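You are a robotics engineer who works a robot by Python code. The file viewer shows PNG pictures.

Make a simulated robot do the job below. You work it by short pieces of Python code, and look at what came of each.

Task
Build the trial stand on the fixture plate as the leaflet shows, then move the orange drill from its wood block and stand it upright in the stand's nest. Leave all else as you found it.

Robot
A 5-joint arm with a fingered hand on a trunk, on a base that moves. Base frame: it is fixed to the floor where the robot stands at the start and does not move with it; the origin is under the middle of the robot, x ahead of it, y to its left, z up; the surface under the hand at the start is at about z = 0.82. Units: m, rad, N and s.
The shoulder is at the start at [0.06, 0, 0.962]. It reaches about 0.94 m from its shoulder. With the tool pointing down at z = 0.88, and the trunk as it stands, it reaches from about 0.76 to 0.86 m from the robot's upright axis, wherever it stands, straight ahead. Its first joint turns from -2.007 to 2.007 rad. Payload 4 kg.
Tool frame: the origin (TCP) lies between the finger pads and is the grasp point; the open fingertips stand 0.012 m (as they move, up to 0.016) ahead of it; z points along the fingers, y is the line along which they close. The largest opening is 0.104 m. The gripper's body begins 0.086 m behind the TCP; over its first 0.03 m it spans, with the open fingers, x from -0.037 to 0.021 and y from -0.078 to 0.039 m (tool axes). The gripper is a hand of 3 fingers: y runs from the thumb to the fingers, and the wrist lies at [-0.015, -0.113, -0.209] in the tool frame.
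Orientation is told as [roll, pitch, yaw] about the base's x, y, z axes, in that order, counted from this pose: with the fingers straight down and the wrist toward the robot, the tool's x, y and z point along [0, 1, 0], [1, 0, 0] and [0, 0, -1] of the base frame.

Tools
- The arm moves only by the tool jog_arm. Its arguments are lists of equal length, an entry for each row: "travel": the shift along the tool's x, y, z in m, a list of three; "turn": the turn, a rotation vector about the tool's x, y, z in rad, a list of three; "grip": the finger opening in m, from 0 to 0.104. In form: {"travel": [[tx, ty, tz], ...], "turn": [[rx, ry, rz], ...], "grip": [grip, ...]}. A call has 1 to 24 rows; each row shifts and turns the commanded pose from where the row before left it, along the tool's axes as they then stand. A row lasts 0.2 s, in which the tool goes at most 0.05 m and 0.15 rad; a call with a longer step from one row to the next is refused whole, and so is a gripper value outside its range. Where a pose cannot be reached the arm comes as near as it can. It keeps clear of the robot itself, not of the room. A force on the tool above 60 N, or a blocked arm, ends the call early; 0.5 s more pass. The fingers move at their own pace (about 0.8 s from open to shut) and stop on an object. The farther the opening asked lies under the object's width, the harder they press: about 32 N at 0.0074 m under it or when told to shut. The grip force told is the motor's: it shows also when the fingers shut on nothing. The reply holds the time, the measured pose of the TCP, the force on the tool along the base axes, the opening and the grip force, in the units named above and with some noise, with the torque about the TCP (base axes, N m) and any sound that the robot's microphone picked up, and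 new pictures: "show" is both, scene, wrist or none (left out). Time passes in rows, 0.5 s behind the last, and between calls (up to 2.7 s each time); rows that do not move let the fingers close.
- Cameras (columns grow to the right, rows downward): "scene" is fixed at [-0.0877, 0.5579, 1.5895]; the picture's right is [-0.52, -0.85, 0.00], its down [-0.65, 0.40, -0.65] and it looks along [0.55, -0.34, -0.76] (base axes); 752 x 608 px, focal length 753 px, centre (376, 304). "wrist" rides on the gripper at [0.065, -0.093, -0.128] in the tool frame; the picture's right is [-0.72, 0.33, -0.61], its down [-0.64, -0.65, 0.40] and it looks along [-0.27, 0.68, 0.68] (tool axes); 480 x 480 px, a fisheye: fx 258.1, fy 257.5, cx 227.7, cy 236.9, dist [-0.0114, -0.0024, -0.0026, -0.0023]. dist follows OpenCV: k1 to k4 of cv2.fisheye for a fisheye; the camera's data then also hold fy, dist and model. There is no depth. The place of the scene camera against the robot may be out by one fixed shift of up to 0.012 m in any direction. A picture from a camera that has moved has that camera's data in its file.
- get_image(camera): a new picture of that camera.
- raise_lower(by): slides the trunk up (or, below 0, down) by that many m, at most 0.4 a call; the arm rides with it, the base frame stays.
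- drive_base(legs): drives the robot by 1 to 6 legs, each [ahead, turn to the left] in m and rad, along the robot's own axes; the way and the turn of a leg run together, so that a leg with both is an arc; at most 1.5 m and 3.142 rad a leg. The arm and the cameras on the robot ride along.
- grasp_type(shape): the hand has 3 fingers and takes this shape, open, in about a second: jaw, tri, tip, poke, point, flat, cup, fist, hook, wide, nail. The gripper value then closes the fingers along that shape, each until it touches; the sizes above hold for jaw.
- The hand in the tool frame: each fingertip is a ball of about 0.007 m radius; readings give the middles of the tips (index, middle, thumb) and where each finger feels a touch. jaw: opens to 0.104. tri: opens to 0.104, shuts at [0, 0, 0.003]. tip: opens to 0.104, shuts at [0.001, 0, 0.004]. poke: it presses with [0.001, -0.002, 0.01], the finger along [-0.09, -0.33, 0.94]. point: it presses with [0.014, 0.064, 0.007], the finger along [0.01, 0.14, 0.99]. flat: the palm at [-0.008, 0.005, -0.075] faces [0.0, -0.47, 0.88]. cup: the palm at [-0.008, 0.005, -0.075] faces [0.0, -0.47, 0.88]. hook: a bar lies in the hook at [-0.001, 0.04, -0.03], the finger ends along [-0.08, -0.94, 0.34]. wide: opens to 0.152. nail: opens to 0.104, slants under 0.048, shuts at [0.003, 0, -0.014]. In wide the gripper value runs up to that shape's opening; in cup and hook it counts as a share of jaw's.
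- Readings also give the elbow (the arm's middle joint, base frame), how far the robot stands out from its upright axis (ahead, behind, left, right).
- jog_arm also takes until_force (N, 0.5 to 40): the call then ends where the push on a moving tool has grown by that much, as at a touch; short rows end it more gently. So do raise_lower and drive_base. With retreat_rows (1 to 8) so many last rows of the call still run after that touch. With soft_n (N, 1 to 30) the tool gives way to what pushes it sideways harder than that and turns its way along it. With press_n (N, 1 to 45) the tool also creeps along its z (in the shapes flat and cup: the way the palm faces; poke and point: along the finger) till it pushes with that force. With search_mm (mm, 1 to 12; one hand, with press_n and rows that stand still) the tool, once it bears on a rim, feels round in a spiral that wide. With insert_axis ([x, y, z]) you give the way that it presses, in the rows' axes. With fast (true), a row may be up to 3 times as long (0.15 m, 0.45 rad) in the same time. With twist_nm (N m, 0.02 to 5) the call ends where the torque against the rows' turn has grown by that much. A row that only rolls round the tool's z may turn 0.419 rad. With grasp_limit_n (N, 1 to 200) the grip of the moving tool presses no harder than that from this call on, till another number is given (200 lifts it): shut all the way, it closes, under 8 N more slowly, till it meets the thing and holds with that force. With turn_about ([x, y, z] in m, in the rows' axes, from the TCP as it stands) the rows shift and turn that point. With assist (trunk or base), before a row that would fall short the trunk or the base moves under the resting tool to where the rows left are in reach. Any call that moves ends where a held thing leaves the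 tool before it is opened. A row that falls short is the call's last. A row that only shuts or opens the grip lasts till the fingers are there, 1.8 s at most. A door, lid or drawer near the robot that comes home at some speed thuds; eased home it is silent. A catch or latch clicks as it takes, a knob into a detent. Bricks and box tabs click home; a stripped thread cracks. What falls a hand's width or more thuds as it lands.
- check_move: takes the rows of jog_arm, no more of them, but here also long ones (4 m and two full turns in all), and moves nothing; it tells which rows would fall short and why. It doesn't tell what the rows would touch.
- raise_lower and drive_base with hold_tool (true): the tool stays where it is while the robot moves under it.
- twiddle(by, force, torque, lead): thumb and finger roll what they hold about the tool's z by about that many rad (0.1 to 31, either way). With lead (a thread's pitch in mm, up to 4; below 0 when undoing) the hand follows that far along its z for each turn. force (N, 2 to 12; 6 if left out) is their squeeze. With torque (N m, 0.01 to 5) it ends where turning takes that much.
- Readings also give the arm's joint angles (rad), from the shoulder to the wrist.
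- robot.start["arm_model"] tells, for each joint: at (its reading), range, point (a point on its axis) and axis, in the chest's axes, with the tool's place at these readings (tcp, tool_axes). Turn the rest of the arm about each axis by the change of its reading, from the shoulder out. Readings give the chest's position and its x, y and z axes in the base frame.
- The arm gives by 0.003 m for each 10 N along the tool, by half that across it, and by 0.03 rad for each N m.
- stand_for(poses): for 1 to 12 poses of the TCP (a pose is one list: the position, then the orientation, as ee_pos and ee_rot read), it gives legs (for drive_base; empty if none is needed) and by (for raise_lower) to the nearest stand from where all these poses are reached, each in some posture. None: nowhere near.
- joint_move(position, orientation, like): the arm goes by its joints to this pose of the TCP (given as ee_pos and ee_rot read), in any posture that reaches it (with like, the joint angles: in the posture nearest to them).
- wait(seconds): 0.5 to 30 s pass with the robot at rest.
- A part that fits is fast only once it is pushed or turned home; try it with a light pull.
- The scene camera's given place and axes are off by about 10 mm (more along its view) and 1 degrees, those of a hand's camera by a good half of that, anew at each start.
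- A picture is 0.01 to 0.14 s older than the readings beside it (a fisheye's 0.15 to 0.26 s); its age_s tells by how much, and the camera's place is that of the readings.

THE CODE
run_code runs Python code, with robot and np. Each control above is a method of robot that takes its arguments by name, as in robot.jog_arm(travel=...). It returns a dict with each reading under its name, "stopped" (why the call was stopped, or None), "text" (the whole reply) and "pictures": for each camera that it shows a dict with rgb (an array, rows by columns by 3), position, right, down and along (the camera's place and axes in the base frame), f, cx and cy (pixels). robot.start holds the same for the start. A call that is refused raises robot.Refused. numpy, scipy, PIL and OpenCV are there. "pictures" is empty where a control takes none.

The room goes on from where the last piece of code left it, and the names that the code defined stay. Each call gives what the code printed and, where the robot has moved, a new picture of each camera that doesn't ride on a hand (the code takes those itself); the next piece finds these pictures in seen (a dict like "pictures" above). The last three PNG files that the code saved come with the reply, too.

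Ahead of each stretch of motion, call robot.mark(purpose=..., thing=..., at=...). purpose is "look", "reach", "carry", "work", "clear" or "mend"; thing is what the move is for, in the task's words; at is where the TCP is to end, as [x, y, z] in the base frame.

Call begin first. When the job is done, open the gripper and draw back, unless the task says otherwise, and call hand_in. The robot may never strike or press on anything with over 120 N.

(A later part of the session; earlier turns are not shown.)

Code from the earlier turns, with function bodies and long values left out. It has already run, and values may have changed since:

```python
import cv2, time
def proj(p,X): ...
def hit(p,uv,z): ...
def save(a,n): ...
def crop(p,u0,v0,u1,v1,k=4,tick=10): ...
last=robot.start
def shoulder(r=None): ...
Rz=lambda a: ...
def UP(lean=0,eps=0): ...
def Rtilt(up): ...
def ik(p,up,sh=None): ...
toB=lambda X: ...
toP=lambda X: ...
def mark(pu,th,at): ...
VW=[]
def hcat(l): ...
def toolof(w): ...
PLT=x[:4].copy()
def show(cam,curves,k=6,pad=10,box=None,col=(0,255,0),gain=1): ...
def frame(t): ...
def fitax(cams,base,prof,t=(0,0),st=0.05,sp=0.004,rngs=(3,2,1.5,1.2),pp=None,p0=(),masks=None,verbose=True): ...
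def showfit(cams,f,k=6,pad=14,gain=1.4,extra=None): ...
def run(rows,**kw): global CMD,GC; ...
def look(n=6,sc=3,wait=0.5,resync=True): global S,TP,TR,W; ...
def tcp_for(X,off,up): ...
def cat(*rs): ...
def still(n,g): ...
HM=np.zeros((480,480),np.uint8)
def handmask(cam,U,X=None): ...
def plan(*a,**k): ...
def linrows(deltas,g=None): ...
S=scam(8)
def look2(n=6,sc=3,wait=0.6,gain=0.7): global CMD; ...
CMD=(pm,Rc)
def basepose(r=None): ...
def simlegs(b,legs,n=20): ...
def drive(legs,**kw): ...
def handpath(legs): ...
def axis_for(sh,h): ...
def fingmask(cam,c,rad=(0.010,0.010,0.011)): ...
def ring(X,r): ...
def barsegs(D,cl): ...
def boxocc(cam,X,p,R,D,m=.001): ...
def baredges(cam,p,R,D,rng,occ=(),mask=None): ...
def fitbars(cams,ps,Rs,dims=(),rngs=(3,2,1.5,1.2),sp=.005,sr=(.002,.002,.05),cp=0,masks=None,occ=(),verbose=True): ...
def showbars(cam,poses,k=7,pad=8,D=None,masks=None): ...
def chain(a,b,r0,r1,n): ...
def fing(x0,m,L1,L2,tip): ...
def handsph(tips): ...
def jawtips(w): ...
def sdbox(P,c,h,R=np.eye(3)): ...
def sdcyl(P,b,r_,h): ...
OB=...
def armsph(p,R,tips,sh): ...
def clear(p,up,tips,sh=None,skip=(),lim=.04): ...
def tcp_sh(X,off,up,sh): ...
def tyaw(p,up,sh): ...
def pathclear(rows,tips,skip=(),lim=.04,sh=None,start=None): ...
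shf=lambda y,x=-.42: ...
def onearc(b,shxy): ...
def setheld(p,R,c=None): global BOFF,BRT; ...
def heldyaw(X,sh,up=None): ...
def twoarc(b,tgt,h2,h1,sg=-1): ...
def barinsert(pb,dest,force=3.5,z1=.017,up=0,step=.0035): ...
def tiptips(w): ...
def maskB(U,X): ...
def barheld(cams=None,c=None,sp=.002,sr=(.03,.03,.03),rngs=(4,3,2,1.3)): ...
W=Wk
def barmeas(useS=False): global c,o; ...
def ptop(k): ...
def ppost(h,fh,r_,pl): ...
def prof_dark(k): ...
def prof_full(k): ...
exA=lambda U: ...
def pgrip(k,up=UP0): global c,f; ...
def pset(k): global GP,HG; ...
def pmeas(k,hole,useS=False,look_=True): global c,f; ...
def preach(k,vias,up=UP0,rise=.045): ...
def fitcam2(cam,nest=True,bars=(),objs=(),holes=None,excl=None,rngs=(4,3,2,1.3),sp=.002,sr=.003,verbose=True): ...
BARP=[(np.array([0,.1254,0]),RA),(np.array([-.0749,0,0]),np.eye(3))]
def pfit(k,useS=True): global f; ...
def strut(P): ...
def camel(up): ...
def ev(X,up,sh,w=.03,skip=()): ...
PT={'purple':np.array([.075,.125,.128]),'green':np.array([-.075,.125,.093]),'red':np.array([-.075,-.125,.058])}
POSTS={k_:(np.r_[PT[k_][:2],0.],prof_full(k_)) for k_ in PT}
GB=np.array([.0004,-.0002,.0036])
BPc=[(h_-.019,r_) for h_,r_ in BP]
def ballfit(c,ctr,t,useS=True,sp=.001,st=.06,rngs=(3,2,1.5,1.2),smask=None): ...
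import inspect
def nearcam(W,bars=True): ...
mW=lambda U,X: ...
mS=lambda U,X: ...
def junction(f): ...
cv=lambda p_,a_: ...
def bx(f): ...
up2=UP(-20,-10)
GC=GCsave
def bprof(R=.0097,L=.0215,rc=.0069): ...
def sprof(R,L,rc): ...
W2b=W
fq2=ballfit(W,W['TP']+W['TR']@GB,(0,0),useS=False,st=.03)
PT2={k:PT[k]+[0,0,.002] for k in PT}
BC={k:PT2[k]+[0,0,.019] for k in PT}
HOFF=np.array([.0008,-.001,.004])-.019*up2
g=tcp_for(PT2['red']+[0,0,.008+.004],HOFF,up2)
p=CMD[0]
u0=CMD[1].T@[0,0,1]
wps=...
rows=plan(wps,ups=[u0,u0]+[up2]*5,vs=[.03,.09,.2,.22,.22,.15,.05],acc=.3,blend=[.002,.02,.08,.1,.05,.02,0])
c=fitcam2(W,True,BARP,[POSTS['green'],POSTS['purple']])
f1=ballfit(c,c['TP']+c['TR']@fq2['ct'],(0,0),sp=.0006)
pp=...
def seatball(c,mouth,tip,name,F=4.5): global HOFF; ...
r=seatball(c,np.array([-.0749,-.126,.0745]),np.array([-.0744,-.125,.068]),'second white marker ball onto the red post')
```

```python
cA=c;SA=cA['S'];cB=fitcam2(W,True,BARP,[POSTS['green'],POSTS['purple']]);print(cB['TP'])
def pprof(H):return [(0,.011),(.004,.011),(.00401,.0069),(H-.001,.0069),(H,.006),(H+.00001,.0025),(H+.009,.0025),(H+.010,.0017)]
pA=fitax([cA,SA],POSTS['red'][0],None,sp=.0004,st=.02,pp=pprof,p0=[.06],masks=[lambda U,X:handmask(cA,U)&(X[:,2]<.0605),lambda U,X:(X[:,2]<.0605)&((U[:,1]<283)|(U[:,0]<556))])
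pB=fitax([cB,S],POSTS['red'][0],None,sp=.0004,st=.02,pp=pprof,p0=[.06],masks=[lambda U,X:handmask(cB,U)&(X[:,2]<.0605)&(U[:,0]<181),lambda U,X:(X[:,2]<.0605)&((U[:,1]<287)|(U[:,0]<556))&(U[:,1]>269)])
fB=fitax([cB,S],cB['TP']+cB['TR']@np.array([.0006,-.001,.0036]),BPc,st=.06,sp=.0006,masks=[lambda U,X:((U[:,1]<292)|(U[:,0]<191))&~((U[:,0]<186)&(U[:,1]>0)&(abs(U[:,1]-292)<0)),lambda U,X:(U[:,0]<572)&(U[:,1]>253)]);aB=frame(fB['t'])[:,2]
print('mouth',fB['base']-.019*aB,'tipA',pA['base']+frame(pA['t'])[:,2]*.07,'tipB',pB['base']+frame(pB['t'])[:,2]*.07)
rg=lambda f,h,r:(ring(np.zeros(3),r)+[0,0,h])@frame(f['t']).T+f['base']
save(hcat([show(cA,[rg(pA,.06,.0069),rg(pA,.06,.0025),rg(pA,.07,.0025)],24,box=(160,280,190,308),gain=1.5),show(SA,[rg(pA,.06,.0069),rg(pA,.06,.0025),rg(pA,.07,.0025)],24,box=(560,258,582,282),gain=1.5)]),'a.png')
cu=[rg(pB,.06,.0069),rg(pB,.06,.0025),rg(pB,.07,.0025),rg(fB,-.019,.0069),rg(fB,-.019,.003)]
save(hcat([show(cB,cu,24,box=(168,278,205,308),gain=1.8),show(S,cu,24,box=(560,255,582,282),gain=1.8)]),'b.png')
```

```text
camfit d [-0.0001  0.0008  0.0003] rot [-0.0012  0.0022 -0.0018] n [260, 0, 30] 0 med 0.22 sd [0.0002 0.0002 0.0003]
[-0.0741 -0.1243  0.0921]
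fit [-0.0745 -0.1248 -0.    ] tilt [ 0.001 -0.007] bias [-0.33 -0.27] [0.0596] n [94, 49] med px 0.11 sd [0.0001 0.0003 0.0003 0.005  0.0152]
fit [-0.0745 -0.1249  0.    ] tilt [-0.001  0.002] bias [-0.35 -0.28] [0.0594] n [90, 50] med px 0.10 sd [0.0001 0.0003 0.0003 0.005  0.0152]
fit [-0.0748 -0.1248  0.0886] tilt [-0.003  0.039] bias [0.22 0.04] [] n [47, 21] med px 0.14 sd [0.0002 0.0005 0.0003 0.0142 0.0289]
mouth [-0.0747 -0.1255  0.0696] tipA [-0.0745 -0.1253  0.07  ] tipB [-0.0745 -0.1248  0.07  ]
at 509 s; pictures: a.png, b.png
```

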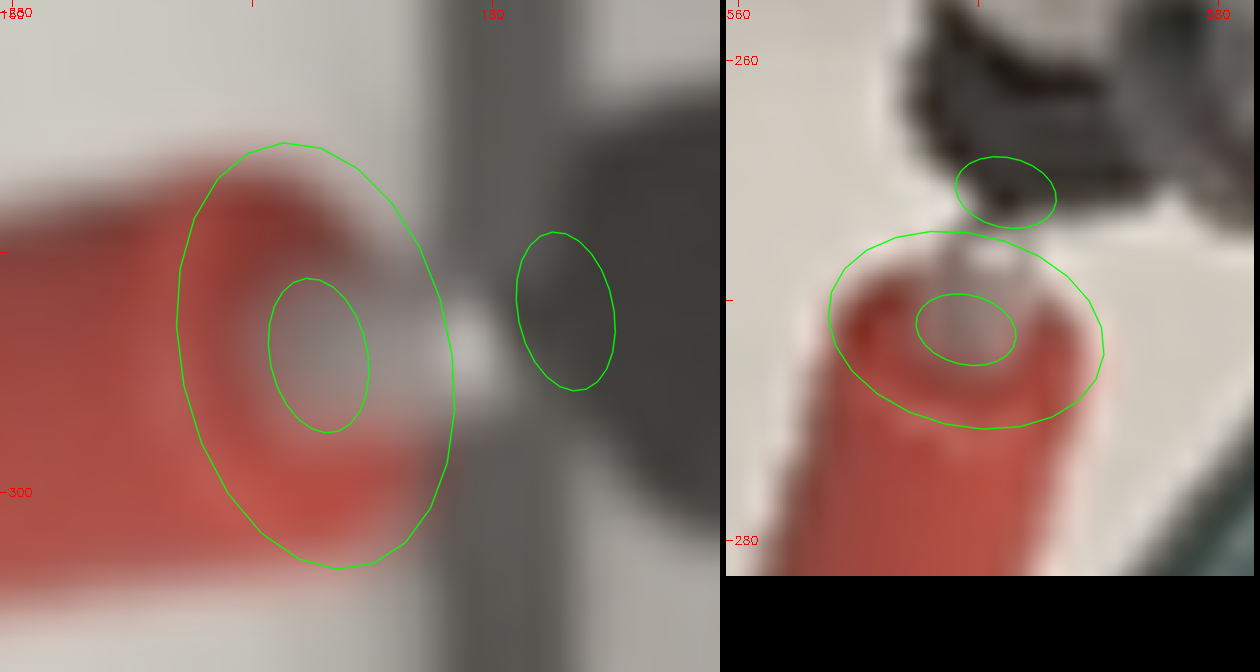

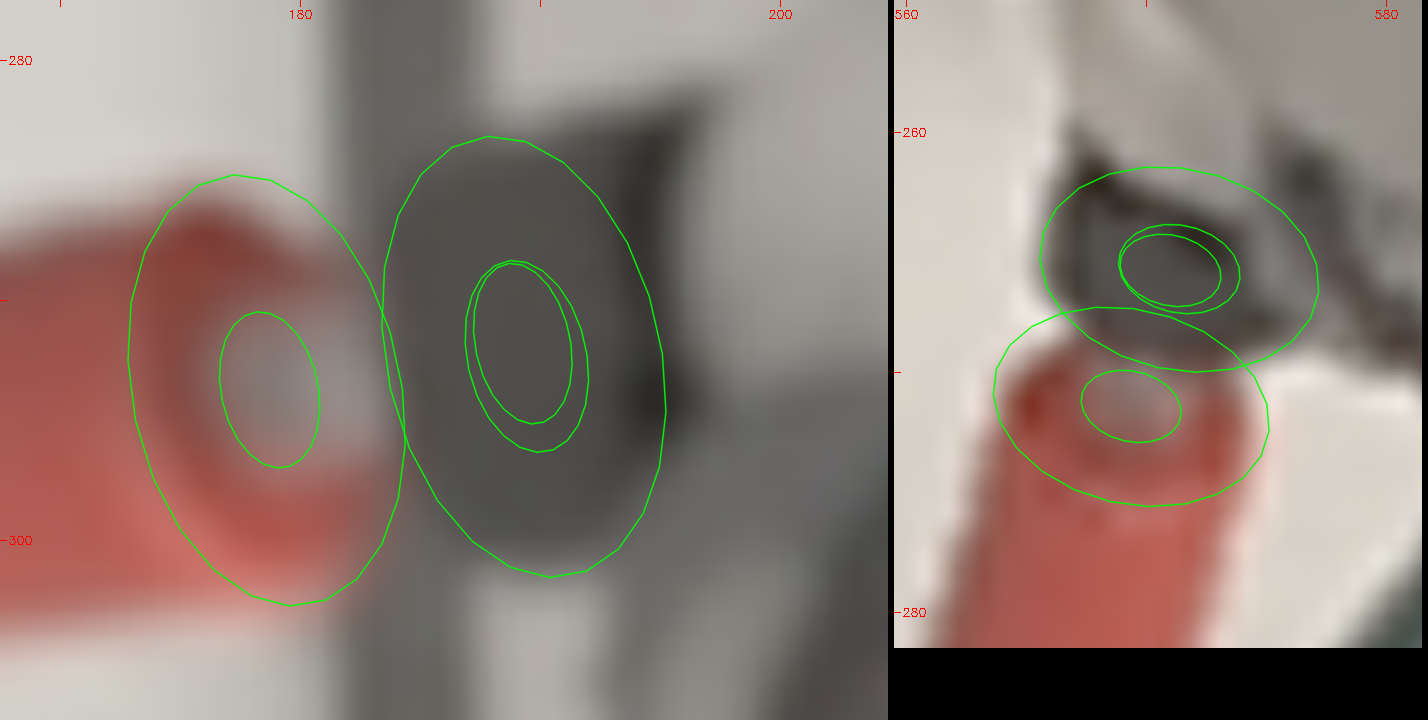

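```python
print(last['fingertips'],last['touch'])
mark('work','second white marker ball onto the red post',CMD[0]-[0,0,.0095])
r=run(linrows([[0,.0004,.002],[-.0003,.0007,0]]+[[0,0,-.003]]*5),until_force=4)
look2();cC=fitcam2(W,True,BARP,[POSTS['green'],POSTS['purple']]);print('TP',cC['TP'],'mouth',cC['TP']+cC['TR']@HOFF,W['raw']['r']['mean force'])
tip=np.array([-.0745,-.125,.07]);u=proj(S,tip);uw=proj(W,tip)
save(hcat([crop(W,uw[0]-35,uw[1]-35,uw[0]+45,uw[1]+35,10),crop(S,u[0]-25,u[1]-35,u[0]+30,u[1]+35,10)]),'s.png')
```

```text
[[-0.0002, 0.0149, 0.0041], [-0.0099, -0.0033, -0.0588], [0.0003, -0.015, 0.002]] [[0.0, 0.0105, 0.0042], None, [0.0001, -0.0095, 0.0043]]
   ** t 511.5 ['heard: snap']
t 511.5 P [-0.0744 -0.1228  0.0838] up [-0.338  0.178 -0.924] F [ 0.5 -0.1  2.1] w 0.0183 8.2 stop stopped in row 7: the force on the tool changed by as much as was asked; the commanded pose now lies on the row's line, as far along as the tool got
   | touch: [[0.0003, 0.0105, 0.0039], -, [0.0006, -0.0091, 0.0041]]
   | heard: snap
   | stopped in row 7: the force on the tool changed by as much as was asked; the commanded pose now lies on the row's line, as far along as the tool got
servo resid (tool) mm [-0.   0.5 -1.4] rad [-0.006 -0.001 -0.004]
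camfit d [ 0.     -0.0002  0.0005] rot [-0.0015  0.0037 -0.0028] n [258, 0, 35] 0 med 0.22 sd [0.0002 0.0002 0.0002]
TP [-0.0744 -0.123   0.0844] mouth [-0.0751 -0.1234  0.0617] [0.02, -0.03, 1.54]
at 512 s; pictures: scene, s.png
```

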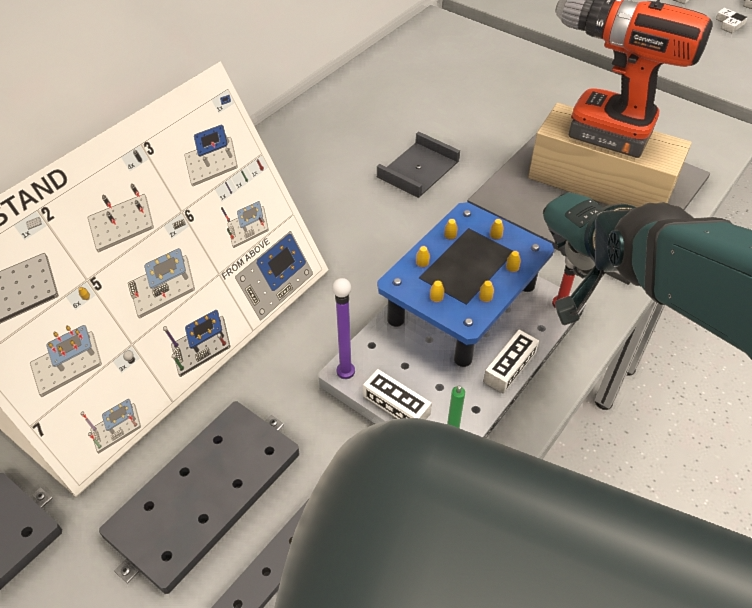

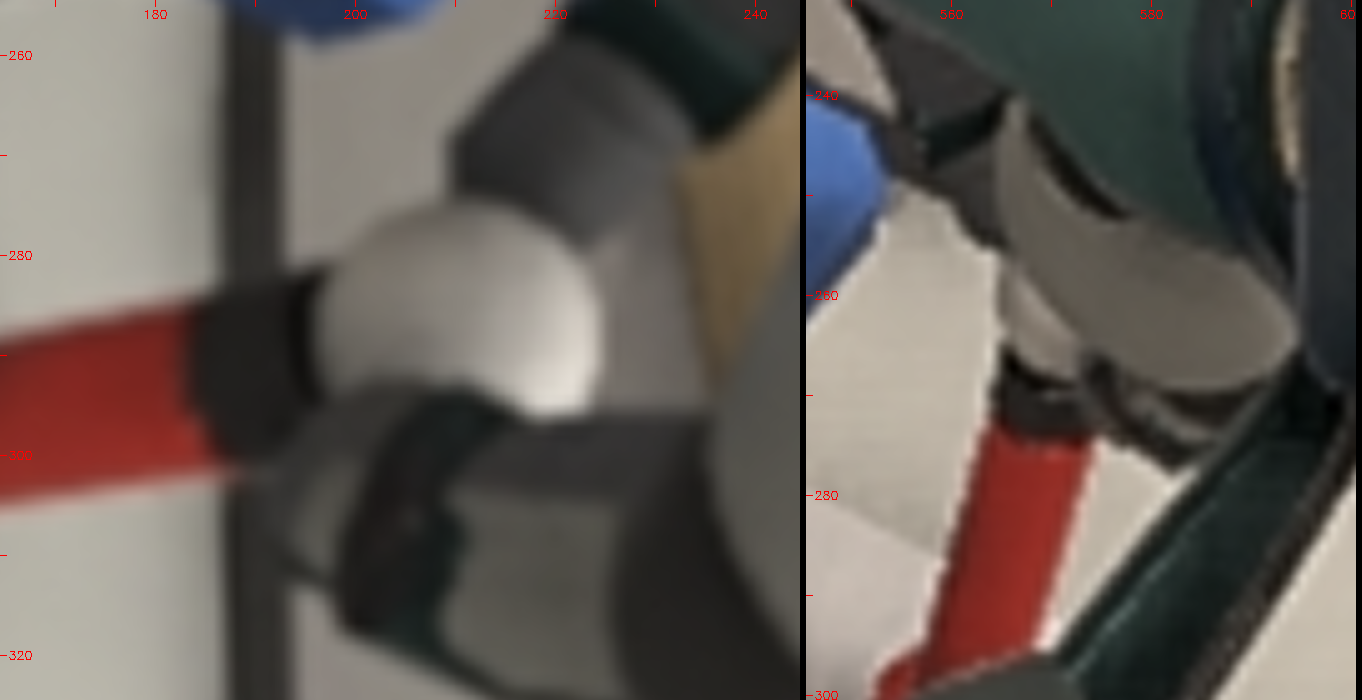

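```python
print('seat offset in tool, red',cC['TR'].T@(np.array([-.075,-.125,.060])-cC['TP']),'centre',cC['TR'].T@(np.array([-.075,-.125,.079])-cC['TP']))
for k,v in robot.start['arm_model'].items(): print(k,v)
for nm,uv in dict(baseBL=(213,339.5),baseFL=(78,466),strutL=(233,402),ball=(249,374.5)).items():print(nm,np.ravel(hit(W2b,uv,-.021)))
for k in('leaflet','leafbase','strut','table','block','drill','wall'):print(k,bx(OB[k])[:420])
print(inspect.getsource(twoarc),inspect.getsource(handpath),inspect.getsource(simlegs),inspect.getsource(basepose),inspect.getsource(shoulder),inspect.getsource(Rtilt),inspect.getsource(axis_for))
```

```text
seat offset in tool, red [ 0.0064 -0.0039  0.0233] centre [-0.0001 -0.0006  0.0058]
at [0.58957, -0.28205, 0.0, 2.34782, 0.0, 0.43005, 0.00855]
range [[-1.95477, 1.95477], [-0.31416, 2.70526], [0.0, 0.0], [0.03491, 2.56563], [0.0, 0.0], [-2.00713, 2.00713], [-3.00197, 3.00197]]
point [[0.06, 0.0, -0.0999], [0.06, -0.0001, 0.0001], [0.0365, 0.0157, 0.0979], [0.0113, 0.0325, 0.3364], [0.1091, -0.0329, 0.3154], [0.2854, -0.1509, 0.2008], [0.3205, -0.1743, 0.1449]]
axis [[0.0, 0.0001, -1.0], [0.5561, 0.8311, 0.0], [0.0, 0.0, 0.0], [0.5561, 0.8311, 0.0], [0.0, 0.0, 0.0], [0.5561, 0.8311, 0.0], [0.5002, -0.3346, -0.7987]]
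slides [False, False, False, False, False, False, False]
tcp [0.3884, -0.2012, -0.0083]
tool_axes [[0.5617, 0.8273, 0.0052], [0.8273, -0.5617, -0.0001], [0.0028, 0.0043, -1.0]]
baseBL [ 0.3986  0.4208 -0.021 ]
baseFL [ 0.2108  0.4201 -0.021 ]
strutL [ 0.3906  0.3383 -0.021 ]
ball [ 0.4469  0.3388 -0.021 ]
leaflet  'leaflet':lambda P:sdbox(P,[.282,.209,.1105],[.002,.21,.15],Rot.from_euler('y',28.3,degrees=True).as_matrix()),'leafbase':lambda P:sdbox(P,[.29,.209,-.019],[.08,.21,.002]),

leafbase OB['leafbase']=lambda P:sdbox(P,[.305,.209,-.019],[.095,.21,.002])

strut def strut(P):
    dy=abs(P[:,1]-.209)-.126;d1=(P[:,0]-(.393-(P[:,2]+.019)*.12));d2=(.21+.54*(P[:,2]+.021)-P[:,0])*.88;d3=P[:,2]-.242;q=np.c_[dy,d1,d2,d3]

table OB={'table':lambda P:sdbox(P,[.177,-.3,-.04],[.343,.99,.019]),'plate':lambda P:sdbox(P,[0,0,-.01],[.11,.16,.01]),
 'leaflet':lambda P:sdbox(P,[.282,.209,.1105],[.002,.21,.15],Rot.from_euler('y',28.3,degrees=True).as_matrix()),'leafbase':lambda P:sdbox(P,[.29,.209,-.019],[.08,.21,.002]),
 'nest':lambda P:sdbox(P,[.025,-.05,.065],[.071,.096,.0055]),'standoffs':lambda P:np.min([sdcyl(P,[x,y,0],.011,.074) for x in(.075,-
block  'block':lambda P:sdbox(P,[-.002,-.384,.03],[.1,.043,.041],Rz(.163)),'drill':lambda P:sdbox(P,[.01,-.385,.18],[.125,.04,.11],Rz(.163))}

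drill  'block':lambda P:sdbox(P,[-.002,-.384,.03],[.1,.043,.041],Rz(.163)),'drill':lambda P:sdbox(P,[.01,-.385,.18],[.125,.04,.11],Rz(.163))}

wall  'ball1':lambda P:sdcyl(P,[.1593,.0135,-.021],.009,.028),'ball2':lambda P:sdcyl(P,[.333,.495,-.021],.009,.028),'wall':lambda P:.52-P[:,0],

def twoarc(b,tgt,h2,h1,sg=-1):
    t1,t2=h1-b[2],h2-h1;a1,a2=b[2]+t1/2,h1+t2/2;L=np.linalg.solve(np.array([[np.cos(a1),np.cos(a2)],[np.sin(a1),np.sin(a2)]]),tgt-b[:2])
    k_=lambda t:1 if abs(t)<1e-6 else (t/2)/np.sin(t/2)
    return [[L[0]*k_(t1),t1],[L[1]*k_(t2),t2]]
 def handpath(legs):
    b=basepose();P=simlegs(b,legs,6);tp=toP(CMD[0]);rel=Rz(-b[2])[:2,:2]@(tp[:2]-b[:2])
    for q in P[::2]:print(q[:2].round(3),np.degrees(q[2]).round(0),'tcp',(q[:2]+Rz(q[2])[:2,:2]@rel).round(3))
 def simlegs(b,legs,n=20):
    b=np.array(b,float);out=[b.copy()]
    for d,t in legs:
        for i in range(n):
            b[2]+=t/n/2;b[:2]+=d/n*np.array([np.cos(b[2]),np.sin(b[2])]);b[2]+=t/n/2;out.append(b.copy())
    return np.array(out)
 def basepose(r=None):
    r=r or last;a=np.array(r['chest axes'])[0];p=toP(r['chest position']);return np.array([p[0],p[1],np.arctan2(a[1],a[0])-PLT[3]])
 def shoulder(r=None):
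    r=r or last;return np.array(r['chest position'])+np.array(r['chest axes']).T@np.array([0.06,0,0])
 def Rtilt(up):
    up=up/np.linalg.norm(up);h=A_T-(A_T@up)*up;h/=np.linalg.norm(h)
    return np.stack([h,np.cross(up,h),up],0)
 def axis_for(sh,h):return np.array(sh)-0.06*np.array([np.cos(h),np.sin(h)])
at 512 s; pictures: none, as the robot has not moved
```

```python
OB['ballR']=lambda P:np.linalg.norm(P-BC['red'],axis=1)-.0105
OB['ballP']=lambda P:np.linalg.norm(P-BC['purple'],axis=1)-.0105
X3=np.array([.447,.3375,-.002]);zs=toP(shoulder())[2]
def footclear(b):
    R=Rz(-b[2])[:2,:2];o={}
    def sd(q,hx,hy):
        q=abs(R@(np.array(q)-b[:2]))-[hx,hy];return np.linalg.norm(np.maximum(q,0))+min(q.max(),0)
    o['leg']=min(sd((-.095,y),.286,.326) for y in(.65,-.65))-.025
    o['cart']=min([sd((.05+t,1.26),.286,.326) for t in np.arange(0,.5,.02)]+[sd((.05,1.26+t),.286,.326) for t in np.arange(0,.5,.02)])
    o['top']=min([sd((-.166,y),.15,.24) for y in np.arange(-1.29,.691,.02)]+[sd((x,.69),.15,.24) for x in np.arange(-.166,.5,.02)])
    return o
for shp,h in(((-.19,.935),-55),((-.17,.94),-58),((-.21,.93),-55),((-.15,.95),-60)):
    ax_=axis_for(shp,np.radians(h));print(shp,h,ax_,{k:round(v,3) for k,v in footclear(np.r_[ax_,np.radians(h)]).items()})
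    sh=toB([*shp,zs])
    for le in(-30,-45,-60):
        for ep in(-8,-14,-20):print('   ',le,ep,ev(X3,UP(le,ep),sh,.034),ev(BC['green'],UP(le,ep),sh,.03,skip=('green',)))
```

```text
(-0.19, 0.935) -55 [-0.2244  0.9841] {'leg': np.float64(0.037), 'cart': np.float64(0.057), 'top': np.float64(0.124)}
    -30 -8 (None, {'table': 9, 'leaflet': -9, 'leafbase': 16, 'wall': 25, 'strut': 19}) ((0.673, 29.6), {})
    -30 -14 ((0.692, 11.2), {'table': 7, 'leaflet': -1, 'leafbase': 13, 'strut': 20}) ((0.655, 35.1), {})
    -30 -20 ((0.678, 18.5), {'table': 4, 'leaflet': 5, 'leafbase': 9, 'strut': 20}) ((0.638, 38.5), {})
    -45 -8 ((0.68, 17.6), {'table': 9, 'leaflet': 14, 'leafbase': 13, 'strut': 15}) ((0.641, 38.0), {})
    -45 -14 ((0.67, 20.6), {'table': 7, 'leaflet': 18, 'leafbase': 9, 'strut': 15}) ((0.627, 40.0), {})
    -45 -20 ((0.66, 22.2), {'table': 4, 'leaflet': 21, 'leafbase': 6, 'strut': 16}) ((0.615, 41.4), {})
    -60 -8 ((0.656, 22.5), {'table': -4, 'leafbase': 9, 'mrack': 13, 'strut': 12}) ((0.609, 41.8), {})
    -60 -14 ((0.65, 22.9), {'table': -15, 'leafbase': 6, 'mrack': 18, 'strut': 13}) ((0.6, 42.2), {})
    -60 -20 ((0.645, 22.8), {'table': -25, 'leafbase': 4, 'mrack': 22, 'strut': 13}) ((0.593, 42.4), {})
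(-0.17, 0.94) -58 [-0.2018  0.9909] {'leg': np.float64(0.035), 'cart': np.float64(0.03), 'top': np.float64(0.124)}
    -30 -8 (None, {'table': 9, 'leaflet': -6, 'leafbase': 16, 'wall': 24, 'strut': 20}) ((0.676, 28.5), {})
    -30 -14 ((0.681, 18.1), {'table': 7, 'leaflet': 2, 'leafbase': 13, 'strut': 20}) ((0.657, 34.4), {})
    -30 -20 ((0.667, 22.2), {'table': 4, 'leaflet': 8, 'leafbase': 10, 'strut': 21}) ((0.64, 37.9), {})
    -45 -8 ((0.669, 21.6), {'table': 9, 'leaflet': 17, 'leafbase': 13, 'strut': 16}) ((0.643, 37.4), {})
    -45 -14 ((0.659, 23.7), {'table': 7, 'leaflet': 21, 'leafbase': 10, 'strut': 16}) ((0.629, 39.5), {})
    -45 -20 ((0.649, 25.0), {'table': 4, 'leaflet': 24, 'leafbase': 7, 'strut': 17}) ((0.617, 40.9), {})
    -60 -8 ((0.645, 25.1), {'table': -4, 'leafbase': 10, 'mrack': 16, 'strut': 13}) ((0.611, 41.3), {})
    -60 -14 ((0.639, 25.3), {'table': -15, 'leafbase': 6, 'mrack': 21, 'strut': 13}) ((0.603, 41.8), {})
    -60 -20 ((0.634, 25.1), {'table': -25, 'leafbase': 4, 'strut': 14}) ((0.595, 41.9), {})
(-0.21, 0.93) -55 [-0.2444  0.9791] {'leg': np.float64(0.044), 'cart': np.float64(0.076), 'top': np.float64(0.132)}
    -30 -8 (None, {'table': 9, 'leaflet': -11, 'leafbase': 16, 'strut': 18}) ((0.671, 30.3), {})
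    -30 -14 (None, {'table': 7, 'leaflet': -4, 'leafbase': 12, 'strut': 19}) ((0.653, 35.6), {})
    -30 -20 ((0.689, 13.1), {'table': 4, 'leaflet': 2, 'leafbase': 9, 'strut': 19}) ((0.636, 39.0), {})
    -45 -8 ((0.692, 11.4), {'table': 9, 'leaflet': 11, 'leafbase': 13, 'strut': 14}) ((0.639, 38.4), {})
    -45 -14 ((0.681, 16.6), {'table': 7, 'leaflet': 15, 'leafbase': 9, 'strut': 15}) ((0.625, 40.4), {})
    -45 -20 ((0.671, 19.0), {'table': 4, 'leaflet': 18, 'leafbase': 6, 'strut': 15}) ((0.613, 41.8), {})
    -60 -8 ((0.667, 19.5), {'table': -4, 'leafbase': 9, 'mrack': 10, 'strut': 12}) ((0.607, 42.1), {})
    -60 -14 ((0.661, 20.1), {'table': -15, 'leafbase': 6, 'mrack': 15, 'strut': 12}) ((0.598, 42.6), {})
    -60 -20 ((0.657, 20.2), {'table': -25, 'leafbase': 3, 'mrack': 19, 'strut': 13}) ((0.591, 42.7), {})
(-0.15, 0.95) -60 [-0.18   1.002] {'leg': np.float64(0.036), 'cart': np.float64(0.002), 'top': np.float64(0.127)}
    -30 -8 ((0.69, 13.6), {'table': 9, 'leaflet': -2, 'leafbase': 17, 'wall': 24, 'strut': 21}) ((0.683, 23.8), {})
    -30 -14 ((0.674, 20.9), {'table': 7, 'leaflet': 6, 'leafbase': 13, 'strut': 21}) ((0.665, 31.8), {})
    -30 -20 ((0.66, 24.3), {'table': 4, 'leaflet': 12, 'leafbase': 10, 'strut': 22}) ((0.648, 35.9), {})
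    -45 -8 ((0.662, 23.7), {'table': 9, 'leaflet': 21, 'leafbase': 13, 'strut': 16}) ((0.651, 35.3), {})
    -45 -14 ((0.651, 25.5), {'table': 7, 'leafbase': 10, 'strut': 17}) ((0.637, 37.6), {})
    -45 -20 ((0.642, 26.6), {'table': 4, 'leafbase': 7, 'strut': 18}) ((0.625, 39.3), {})
    -60 -8 ((0.638, 26.7), {'table': -4, 'leafbase': 10, 'mrack': 20, 'strut': 14}) ((0.619, 39.7), {})
    -60 -14 ((0.632, 26.8), {'table': -15, 'leafbase': 6, 'mrack': 24, 'strut': 14}) ((0.61, 40.3), {})
    -60 -20 ((0.627, 26.5), {'table': -25, 'leafbase': 4, 'strut': 15}) ((0.603, 40.5), {})
at 512 s; pictures: none, as the robot has not moved
```

```python
zf=toP([0,0,0])[2];print(zf,len(VW))
pts=np.array([[-.45,1.5,zf],[-.2,1.4,zf],[-.7,1.3,zf]])
cand=[]
for i,v in enumerate(VW):
    d=pts-v['position'];d/=np.linalg.norm(d,axis=1)[:,None];ang=np.degrees(np.arccos(d@v['along']));U=proj(v,pts)
    ok=(U>0).all(1)&(U<480).all(1)&(np.hypot(*(U-[228,237]).T)<265)
    hm=np.array([HM[int(np.clip(u[1],0,479)),int(np.clip(u[0],0,479))]==0 for u in U])
    if (ok&hm).any():cand.append((i,ang.round(0),(ok&hm).astype(int),v['position'].round(2)))
for q in cand:print(q)
```

```text
-0.8444808382244288 143
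(32, array([40., 30., 48.]), array([1, 1, 1]), array([-0.35,  0.35,  0.3 ]))
(96, array([66., 56., 73.]), array([0, 1, 0]), array([-0.12,  0.39,  0.17]))
(97, array([66., 57., 74.]), array([0, 1, 0]), array([-0.13,  0.39,  0.14]))
(100, array([64., 55., 72.]), array([0, 1, 0]), array([-0.12,  0.43,  0.17]))
(101, array([64., 55., 73.]), array([0, 1, 0]), array([-0.13,  0.43,  0.14]))
at 512 s; pictures: none, as the robot has not moved
```

```python
b=basepose();h2=np.radians(-55);tgt=axis_for((-.19,.935),h2)
def corners(q):return q[:2]+np.array([[.286,.326],[-.286,.326],[-.286,-.326],[.286,-.326],[.286,.326]])@Rz(q[2])[:2,:2].T
def evalpath(legs,b):
    P=simlegs(b,legs,15);o={}
    for q in P:
        for k,v in footclear(q).items():o[k]=min(o.get(k,9),v)
    C=np.vstack([corners(q) for q in P]);o['ymax']=C[:,1].max();o['xmin']=C[:,0].min();return o,P
from scipy.optimize import minimize
def mk3(x,b,tgt,h2):
    l1=[x[0],x[1]];q=simlegs(b,[l1],30)[-1];return [l1]+twoarc(q,tgt,h2,x[2])
best=[]
for d1 in(-.25,-.35,-.45,-.55,-.65):
  for t1 in(-10,-20,-25,-30,-35,-40):
    for hm in(-125,-115,-105,-95,-85,-75):
        try:legs=mk3([d1,np.radians(t1),np.radians(hm)],b,tgt,h2)
        except Exception:continue
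        if sum(abs(l[0]) for l in legs)>1.4:continue
        o,P=evalpath(legs,b);best.append((min(o['leg'],o['cart'],o['top'],.036),-sum(abs(l[0])+.25*abs(l[1]) for l in legs),legs,o))
best.sort(key=lambda q:(round(q[0],3),q[1]),reverse=True)
for q in best[:5]:print(round(q[0],3),round(q[1],2),[(round(l[0],3),round(np.degrees(l[1]))) for l in q[2]],{k:round(v,3) for k,v in q[3].items()})
b2=[]
for hm in range(-130,-60,5):
    try:legs=twoarc(b,tgt,h2,np.radians(hm))
    except Exception:continue
    o,P=evalpath(legs,b);print(hm,[(round(l[0],3),round(np.degrees(l[1]))) for l in legs],{k:round(v,3) for k,v in o.items()})
legs=best[0][2];o,P=evalpath(legs,b);v=VW[32]
dens=lambda C:np.vstack([np.linspace(C[i],C[i+1],8) for i in range(4)])
cu=[np.c_[dens(corners(q)),np.full(32,zf)] for q in P[15::6]]
save(show(v,cu,2,box=(0,0,480,480),gain=1.2),'a.png')
```

```text
0.019 -1.84 [(-0.55, -40), (np.float64(-0.452), 20), (np.float64(0.396), 40)] {'leg': np.float64(0.037), 'cart': np.float64(0.019), 'top': np.float64(0.058), 'ymax': np.float64(1.672), 'xmin': np.float64(-0.881)}
0.018 -1.82 [(-0.45, -40), (np.float64(-0.538), 30), (np.float64(0.394), 30)] {'leg': np.float64(0.018), 'cart': np.float64(0.048), 'top': np.float64(0.058), 'ymax': np.float64(1.664), 'xmin': np.float64(-0.882)}
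0.013 -1.77 [(-0.45, -40), (np.float64(-0.521), 20), (np.float64(0.362), 40)] {'leg': np.float64(0.028), 'cart': np.float64(0.013), 'top': np.float64(0.058), 'ymax': np.float64(1.64), 'xmin': np.float64(-0.882)}
-0.003 -1.71 [(-0.35, -40), (np.float64(-0.589), 20), (np.float64(0.328), 40)] {'leg': np.float64(-0.003), 'cart': np.float64(0.006), 'top': np.float64(0.041), 'ymax': np.float64(1.608), 'xmin': np.float64(-0.884)}
-0.004 -1.76 [(-0.25, -35), (np.float64(-0.731), 15), (np.float64(0.381), 40)] {'leg': np.float64(-0.004), 'cart': np.float64(0.021), 'top': np.float64(0.037), 'ymax': np.float64(1.658), 'xmin': np.float64(-0.887)}
-130 [(np.float64(-1.424), -55), (np.float64(0.798), 75)] {'leg': np.float64(0.037), 'cart': np.float64(-0.135), 'top': np.float64(0.058), 'ymax': np.float64(2.154), 'xmin': np.float64(-0.889)}
-125 [(np.float64(-1.568), -50), (np.float64(0.957), 70)] {'leg': np.float64(0.037), 'cart': np.float64(-0.019), 'top': np.float64(0.058), 'ymax': np.float64(2.305), 'xmin': np.float64(-0.897)}
-120 [(np.float64(-1.707), -45), (np.float64(1.113), 65)] {'leg': np.float64(0.037), 'cart': np.float64(0.054), 'top': np.float64(0.058), 'ymax': np.float64(2.448), 'xmin': np.float64(-0.907)}
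-115 [(np.float64(-1.843), -40), (np.float64(1.264), 60)] {'leg': np.float64(0.037), 'cart': np.float64(0.054), 'top': np.float64(0.058), 'ymax': np.float64(2.584), 'xmin': np.float64(-0.919)}
-110 [(np.float64(-1.975), -35), (np.float64(1.412), 55)] {'leg': np.float64(0.037), 'cart': np.float64(0.055), 'top': np.float64(0.058), 'ymax': np.float64(2.711), 'xmin': np.float64(-0.936)}
-105 [(np.float64(-2.103), -30), (np.float64(1.556), 50)] {'leg': np.float64(0.037), 'cart': np.float64(0.055), 'top': np.float64(0.058), 'ymax': np.float64(2.829), 'xmin': np.float64(-0.96)}
-100 [(np.float64(-2.228), -25), (np.float64(1.695), 45)] {'leg': np.float64(0.037), 'cart': np.float64(0.056), 'top': np.float64(0.058), 'ymax': np.float64(2.936), 'xmin': np.float64(-0.994)}
-95 [(np.float64(-2.349), -20), (np.float64(1.831), 40)] {'leg': np.float64(0.037), 'cart': np.float64(0.056), 'top': np.float64(0.058), 'ymax': np.float64(3.031), 'xmin': np.float64(-1.047)}
-90 [(np.float64(-2.467), -15), (np.float64(1.964), 35)] {'leg': np.float64(0.037), 'cart': np.float64(0.057), 'top': np.float64(0.058), 'ymax': np.float64(3.114), 'xmin': np.float64(-1.143)}
-85 [(np.float64(-2.581), -10), (np.float64(2.092), 30)] {'leg': np.float64(0.037), 'cart': np.float64(0.057), 'top': np.float64(0.058), 'ymax': np.float64(3.241), 'xmin': np.float64(-1.282)}
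-80 [(np.float64(-2.691), -5), (np.float64(2.217), 25)] {'leg': np.float64(0.037), 'cart': np.float64(0.057), 'top': np.float64(0.058), 'ymax': np.float64(3.355), 'xmin': np.float64(-1.437)}
-75 [(np.float64(-2.798), 0), (np.float64(2.339), 20)] {'leg': np.float64(0.037), 'cart': np.float64(0.057), 'top': np.float64(0.058), 'ymax': np.float64(3.454), 'xmin': np.float64(-1.597)}
-70 [(np.float64(-2.901), 5), (np.float64(2.457), 15)] {'leg': np.float64(0.037), 'cart': np.float64(0.057), 'top': np.float64(0.058), 'ymax': np.float64(3.537), 'xmin': np.float64(-1.76)}
-65 [(np.float64(-3.001), 10), (np.float64(2.571), 10)] {'leg': np.float64(0.037), 'cart': np.float64(0.057), 'top': np.float64(0.058), 'ymax': np.float64(3.605), 'xmin': np.float64(-1.925)}
at 512 s; pictures: a.png
```

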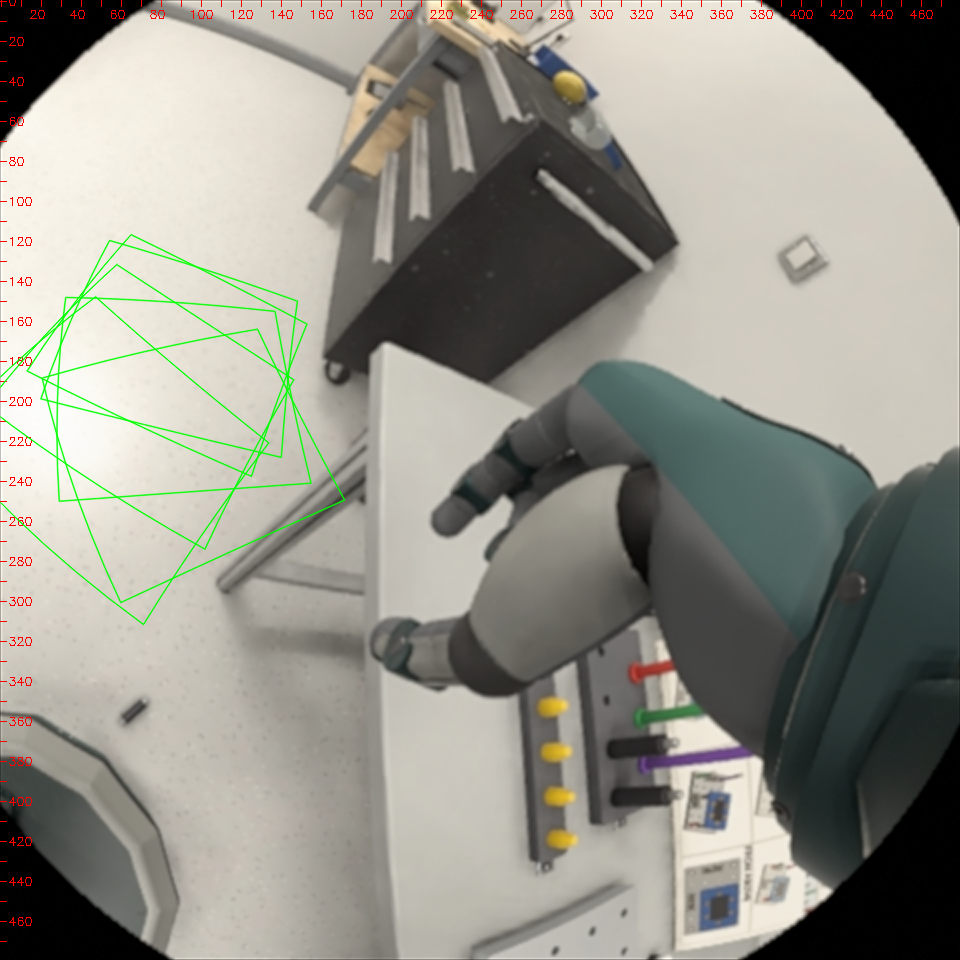

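```python
L=[]
for i in (32,33,34,35):
    v=VW[i];bp=basepose(v['raw']['r']);print(i,bp,v['position'],v['raw']['r']['stands out'])
    Rb=Rz(bp[2]);o=np.r_[bp[:2],zf]
    cu=[ring(o+[0,0,h],.286) for h in(.1,.25)]+[np.array([[.286,.326,0],[-.286,.326,0],[-.286,-.326,0],[.286,-.326,0],[.286,.326,0]])@Rb.T+o+[0,0,.1]]
    cu[-1]=np.vstack([np.linspace(cu[-1][j],cu[-1][j+1],8) for j in range(4)])
    L.append(show(v,cu,2,box=(0,0,480,480),gain=1.2))
save(np.vstack([hcat(L[:2]),hcat(L[2:])]),'a.png')
```

```text
32 [-0.511   0.0066 -0.36  ] [-0.3499  0.3512  0.296 ] [0.286, 0.286, 0.515, 0.326]
33 [-0.5226  0.902  -2.4702] [-0.3073  0.588   0.2971] [0.286, 0.286, 0.514, 0.326]
34 [-0.5221  0.9012 -2.47  ] [-0.2794  0.4663 -0.6315] [0.286, 0.286, 0.664, 0.326]
35 [-0.5221  0.9013 -2.47  ] [-0.2741  0.4695 -0.7104] [0.286, 0.286, 0.662, 0.326]
at 512 s; pictures: a.png
```

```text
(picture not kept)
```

```python
TOPP=np.array([(-.166,y) for y in np.arange(-1.29,.691,.02)]+[(x,.69) for x in np.arange(-.166,.5,.02)]);CARTP=np.array([(.05+t,1.26) for t in np.arange(0,.5,.02)]+[(.05,1.26+t) for t in np.arange(0,.5,.02)]);LEGP=np.array([(-.095,.65),(-.095,-.65),(-.095,-.76)])
def footclear(b):
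    R=Rz(-b[2])[:2,:2]
    def sd(Q,hx,hy):
        q=abs((Q-b[:2])@R.T)-[hx,hy];return (np.linalg.norm(np.maximum(q,0),axis=1)+np.minimum(q.max(1),0)).min()
    ci=lambda Q:np.linalg.norm(Q-b[:2],axis=1).min()-.286
    return dict(leg=min(sd(LEGP,.1,.326),ci(LEGP))-.025,cart=min(sd(CARTP,.1,.326),ci(CARTP)),top=min(sd(TOPP,.1,.326),sd(TOPP,.16,.2)))
print(footclear(b))
def evalpath(legs,b,skip=0):
    P=simlegs(b,legs,12);o={}
    for q in P[skip:]:
        for k,v in footclear(q).items():o[k]=min(o.get(k,9),v)
    return o,P
best=[]
for h2d in(-55,-65,-75,-85):
 h2=np.radians(h2d);tgt=axis_for((-.19,.938),h2)
 for d1 in(-.35,-.45,-.55,-.65,-.75):
  for t1 in(-20,-30,-40,-50,-60):
    for hm in(-155,-145,-135,-125,-115,-105,-95):
        try:legs=mk3([d1,np.radians(t1),np.radians(hm)],b,tgt,h2)
        except Exception:continue
        if sum(abs(l[0]) for l in legs)>1.25:continue
        o,P=evalpath(legs,b,4);best.append((min(o['leg'],o['cart'],o['top']+.01,.03),-sum(abs(l[0])+.2*abs(l[1]) for l in legs),legs,o,h2d))
best.sort(key=lambda q:(round(q[0],3),q[1]),reverse=True)
for q in best[:8]:print(q[4],round(q[0],3),round(q[1],2),[(round(float(l[0]),3),round(np.degrees(l[1]))) for l in q[2]],{k:round(float(v),3) for k,v in q[3].items()})
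```

```text
{'leg': np.float64(0.1116986899012172), 'cart': np.float64(0.7381020983822706), 'top': np.float64(-0.008240842846159113)}
-55 0.016 -1.65 [(-0.75, -50), (-0.181, 30), (0.3, 40)] {'leg': 0.05, 'cart': 0.016, 'top': 0.022}
-55 0.015 -1.5 [(-0.75, -60), (-0.083, 40), (0.174, 40)] {'leg': 0.05, 'cart': 0.021, 'top': 0.005}
-55 0.015 -1.52 [(-0.75, -60), (-0.097, 30), (0.182, 50)] {'leg': 0.05, 'cart': 0.031, 'top': 0.005}
-55 0.015 -1.54 [(-0.75, -60), (-0.11, 20), (0.19, 60)] {'leg': 0.05, 'cart': 0.018, 'top': 0.005}
-55 0.011 -1.6 [(-0.65, -50), (-0.266, 10), (0.262, 60)] {'leg': 0.05, 'cart': 0.011, 'top': 0.01}
-55 0.009 -1.6 [(-0.65, -50), (-0.254, 30), (0.27, 40)] {'leg': 0.05, 'cart': 0.009, 'top': 0.01}
-55 0.005 -1.55 [(-0.35, -30), (-0.466, -50), (0.108, 100)] {'leg': 0.05, 'cart': 0.023, 'top': -0.005}
-65 0.004 -1.56 [(-0.75, -60), (-0.141, 30), (0.211, 40)] {'leg': 0.052, 'cart': 0.004, 'top': 0.005}
at 512 s; pictures: none, as the robot has not moved
```

```python
best=[]
for h2d in(-50,-55,-60):
 h2=np.radians(h2d);tgt=axis_for((-.19,.938),h2)
 for t1 in np.arange(-45,-66,-2.5):
    for ta in(0,10,20,30):   # turn left for the last leg
        h1=b[2]+np.radians(t1);hs=h2-np.radians(ta);a1=b[2]+np.radians(t1)/2;a2=hs+np.radians(ta)/2
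        Ls=np.linalg.solve(np.array([[np.cos(a1),np.cos(a2)],[np.sin(a1),np.sin(a2)]]),tgt-b[:2]);k_=lambda t:1 if abs(t)<1e-6 else (t/2)/np.sin(t/2)
        legs=[[Ls[0]*k_(np.radians(t1)),np.radians(t1)],[0,hs-h1],[Ls[1]*k_(np.radians(ta)),np.radians(ta)]]
        o,P=evalpath(legs,b,4);best.append((min(o['leg'],o['cart'],o['top']+.02,.04),-sum(abs(l[0])+.2*abs(l[1]) for l in legs),legs,o,h2d))
best.sort(key=lambda q:(round(q[0],3),q[1]),reverse=True)
for q in best[:8]:print(q[4],round(q[0],3),round(q[1],2),[(round(float(l[0]),3),round(np.degrees(l[1]))) for l in q[2]],{k:round(float(v),3) for k,v in q[3].items()})
up3=UP(-46,-13);p=CMD[0];u0=CMD[1].T@[0,0,1]
GCsave=GC;GC=.034
rowsR=plan([p+[0,0,.035],toB([-.16,-.10,.2])],ups=[u0,up3],vs=[.08,.2],acc=.4,blend=[.015,0]);GC=GCsave
print(len(rowsR['grip']),pathclear(cat(still(1,.034),rowsR),tiptips),robot.check_move(**rowsR)['text'])
```

```text
-50 0.04 -1.41 [(-0.774, -53), (0.0, 78), (0.177, 0)] {'leg': 0.049, 'cart': 0.065, 'top': 0.021}
-50 0.04 -1.42 [(-0.785, -50), (0.0, 75), (0.198, 0)] {'leg': 0.049, 'cart': 0.065, 'top': 0.026}
-55 0.04 -1.44 [(-0.804, -53), (0.0, 73), (0.196, 0)] {'leg': 0.05, 'cart': 0.055, 'top': 0.024}
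-50 0.04 -1.44 [(-0.797, -48), (0.0, 73), (0.22, 0)] {'leg': 0.049, 'cart': 0.065, 'top': 0.03}
-50 0.04 -1.44 [(-0.796, -53), (0.0, 68), (0.191, 10)] {'leg': 0.049, 'cart': 0.064, 'top': 0.023}
-60 0.04 -1.45 [(-0.821, -55), (0.0, 70), (0.194, 0)] {'leg': 0.051, 'cart': 0.042, 'top': 0.022}
-50 0.04 -1.46 [(-0.81, -45), (0.0, 70), (0.243, 0)] {'leg': 0.049, 'cart': 0.065, 'top': 0.034}
-55 0.04 -1.46 [(-0.813, -55), (0.0, 65), (0.189, 10)] {'leg': 0.05, 'cart': 0.045, 'top': 0.021}
8 {'nest': (8, 12, 0), 'standoffs': (13, 11, 0), 'ypins': (36, 5, 0), 'red': (13, 37, 0), 'ballR': (7, 12, 0)} every row is in reach
fingertips at the last pose, as now bent (base frame): [[0.258, 0.024, 1.044], [0.226, 0.059, 1.089], [0.23, 0.021, 1.039]]
at 512 s; pictures: scene
```

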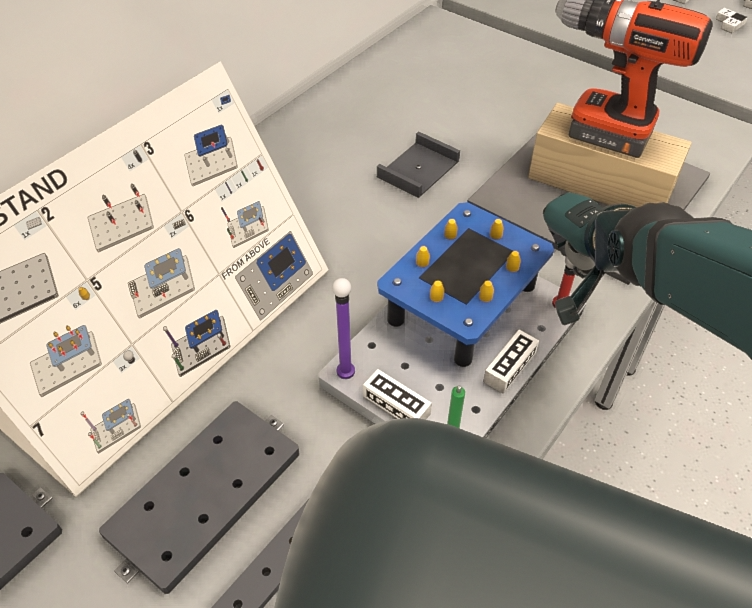

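```python
GCsave=GC;GC=.031
rowsR=plan([p+[0,0,.035],toB([-.16,-.10,.17])],grip=.034,ups=[u0,up3],vs=[.08,.2],acc=.4,blend=[.015,0],gspan=(.4,.9));GC=GCsave
mark('clear','white marker ball on the red post',toB([-.16,-.10,.17]));run(cat(still(1,.031),rowsR))
legs=best[1][2];handpath(legs)
mark('reach','third white marker ball',toB(X3));drive(legs);look()
save(cv2.resize(W['rgb'],None,fx=2,fy=2,interpolation=cv2.INTER_CUBIC),'w.png')
```

```text
t 515.0 P [-0.1593 -0.1002  0.1684] up [-0.702  0.224 -0.676] F [-0.  -0.6  0.9] w 0.0338 0.2 stop None
[-0.494  0.388] -75.0 tcp [-0.16 -0.1 ]
[-0.522  0.647] -92.0 tcp [-0.342  0.084]
[-0.475  0.904] -109.0 tcp [-0.464  0.313]
[-0.356  1.137] -125.0 tcp [-0.515  0.567]
[-0.356  1.137] -100.0 tcp [-0.258  0.554]
[-0.356  1.137] -75.0 tcp [-0.02  0.65]
[-0.356  1.137] -50.0 tcp [0.155 0.839]
[-0.313  1.086] -50.0 tcp [0.197 0.789]
[-0.271  1.035] -50.0 tcp [0.24  0.738]
[-0.228  0.985] -50.0 tcp [0.283 0.687]
t 524.2 P [0.2943 0.7074 0.1689] up [-0.701  0.224 -0.676] F [-0.3 -0.3 -1.1] w 0.0338 0.1 stop None
   | cut short: leg 1
base [-0.2216  0.9977] -49.2 shoulder [-0.1824  0.9523  0.1168]
at 525 s; pictures: scene, w.png
```

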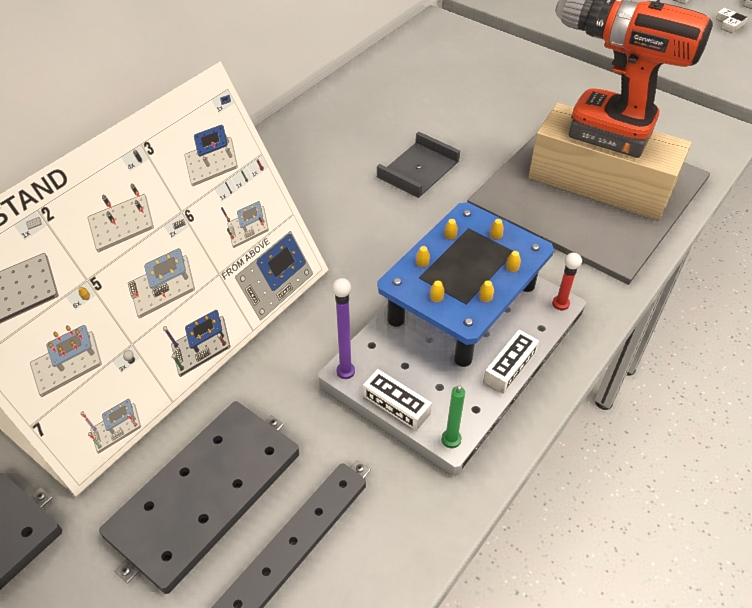

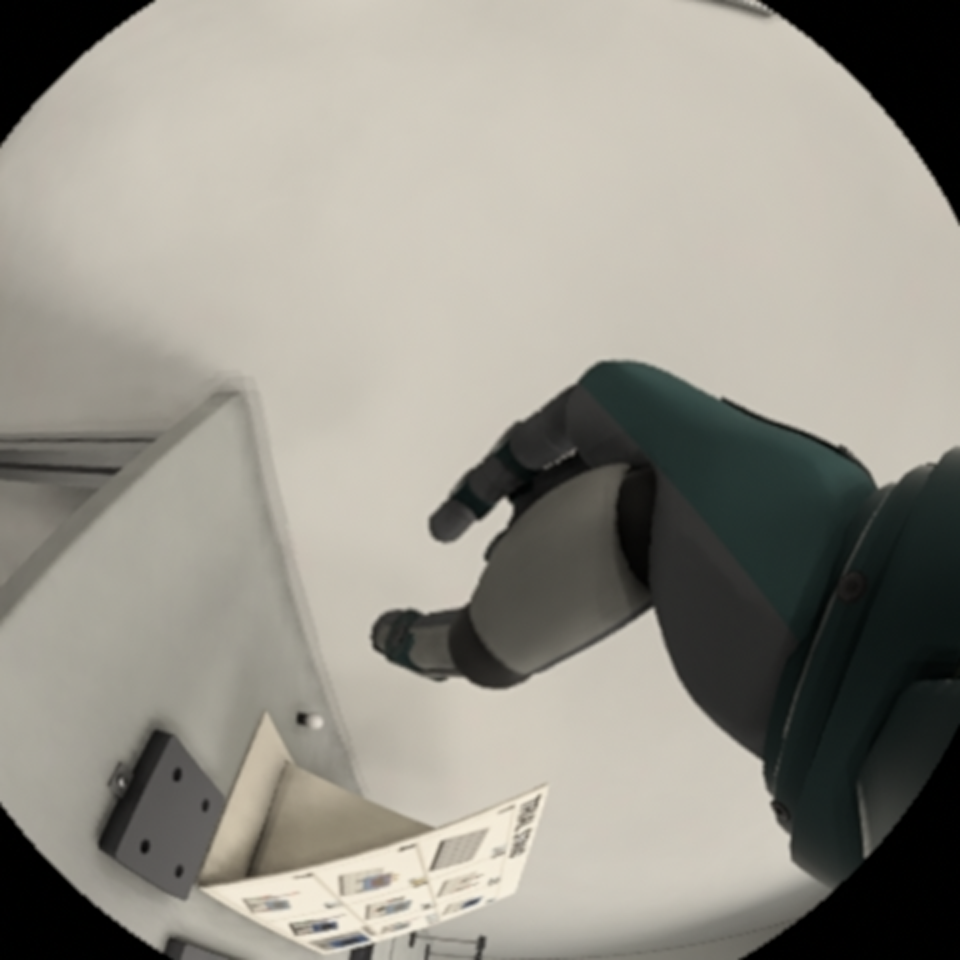

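```python
W3a=W
cu=[ring(X3-[0,0,.019],.007),ring(X3,.0095),np.linspace([.21,.42,-.021],[.352,.42,.242],10),np.linspace([.21,.42,-.021],[.399,.42,-.021],10),np.linspace([.391,.337,-.019],[.36,.337,.242],10),np.linspace([.52,.69,-.021],[.52,.1,-.021],10)]
save(show(W,cu,5,box=(80,320,290,470),gain=1.2),'a.png')
sh=shoulder()
for le,ep in((-44,-13),(-46,-13),(-48,-13),(-48,-10),(-50,-10),(-46,-16)):print(le,ep,ev(X3,UP(le,ep),sh,.034),ev(BC['green'],UP(le,ep),sh,.03,skip=('green',)))
up3=UP(-48,-12)
GB=np.array([0,-.0006,.0052])
dirn=np.r_[(X3-toP(sh))[:2]/np.linalg.norm((X3-toP(sh))[:2]),0]
g=tcp_for(X3+[0,0,.036],GB,up3);print(toP(g),ik(g,up3))
wps=[toB(toP(g)-dirn*.10+[0,.02,.02]),g]
rows=plan(wps,ups=up3,vs=[.18,.1],acc=.3,blend=[.06,0]);print(len(rows['grip']),pathclear(rows,tiptips),robot.check_move(**rows)['text'])
```

```text
-44 -13 ((0.679, 17.5), {'table': 7, 'leaflet': 20, 'leafbase': 10, 'strut': 16}) ((0.647, 35.5), {})
-46 -13 ((0.676, 18.4), {'table': 7, 'leaflet': 22, 'leafbase': 10, 'strut': 16}) ((0.643, 36.2), {})
-48 -13 ((0.673, 19.1), {'table': 7, 'leaflet': 24, 'leafbase': 10, 'strut': 15}) ((0.639, 36.8), {})
-48 -10 ((0.678, 17.9), {'table': 8, 'leaflet': 23, 'leafbase': 11, 'strut': 15}) ((0.645, 35.8), {})
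-50 -10 ((0.675, 18.7), {'table': 8, 'leafbase': 11, 'strut': 15}) ((0.641, 36.5), {})
-46 -16 ((0.671, 19.5), {'table': 6, 'leaflet': 23, 'leafbase': 8, 'strut': 16}) ((0.637, 37.1), {})
[0.447  0.3414 0.0375] {'D': np.float64(0.676), 'upper': np.float64(18.6), 'ok': True}
16 {'leaflet': (15, 54, 15), 'strut': (20, 34, 15), 'wall': (28, 5, 15)} every row is in reach
fingertips at the last pose, as now bent (base frame): [[0.683, 0.654, 0.884], [0.639, 0.674, 0.918], [0.637, 0.64, 0.875]]
at 525 s; pictures: scene, a.png
```

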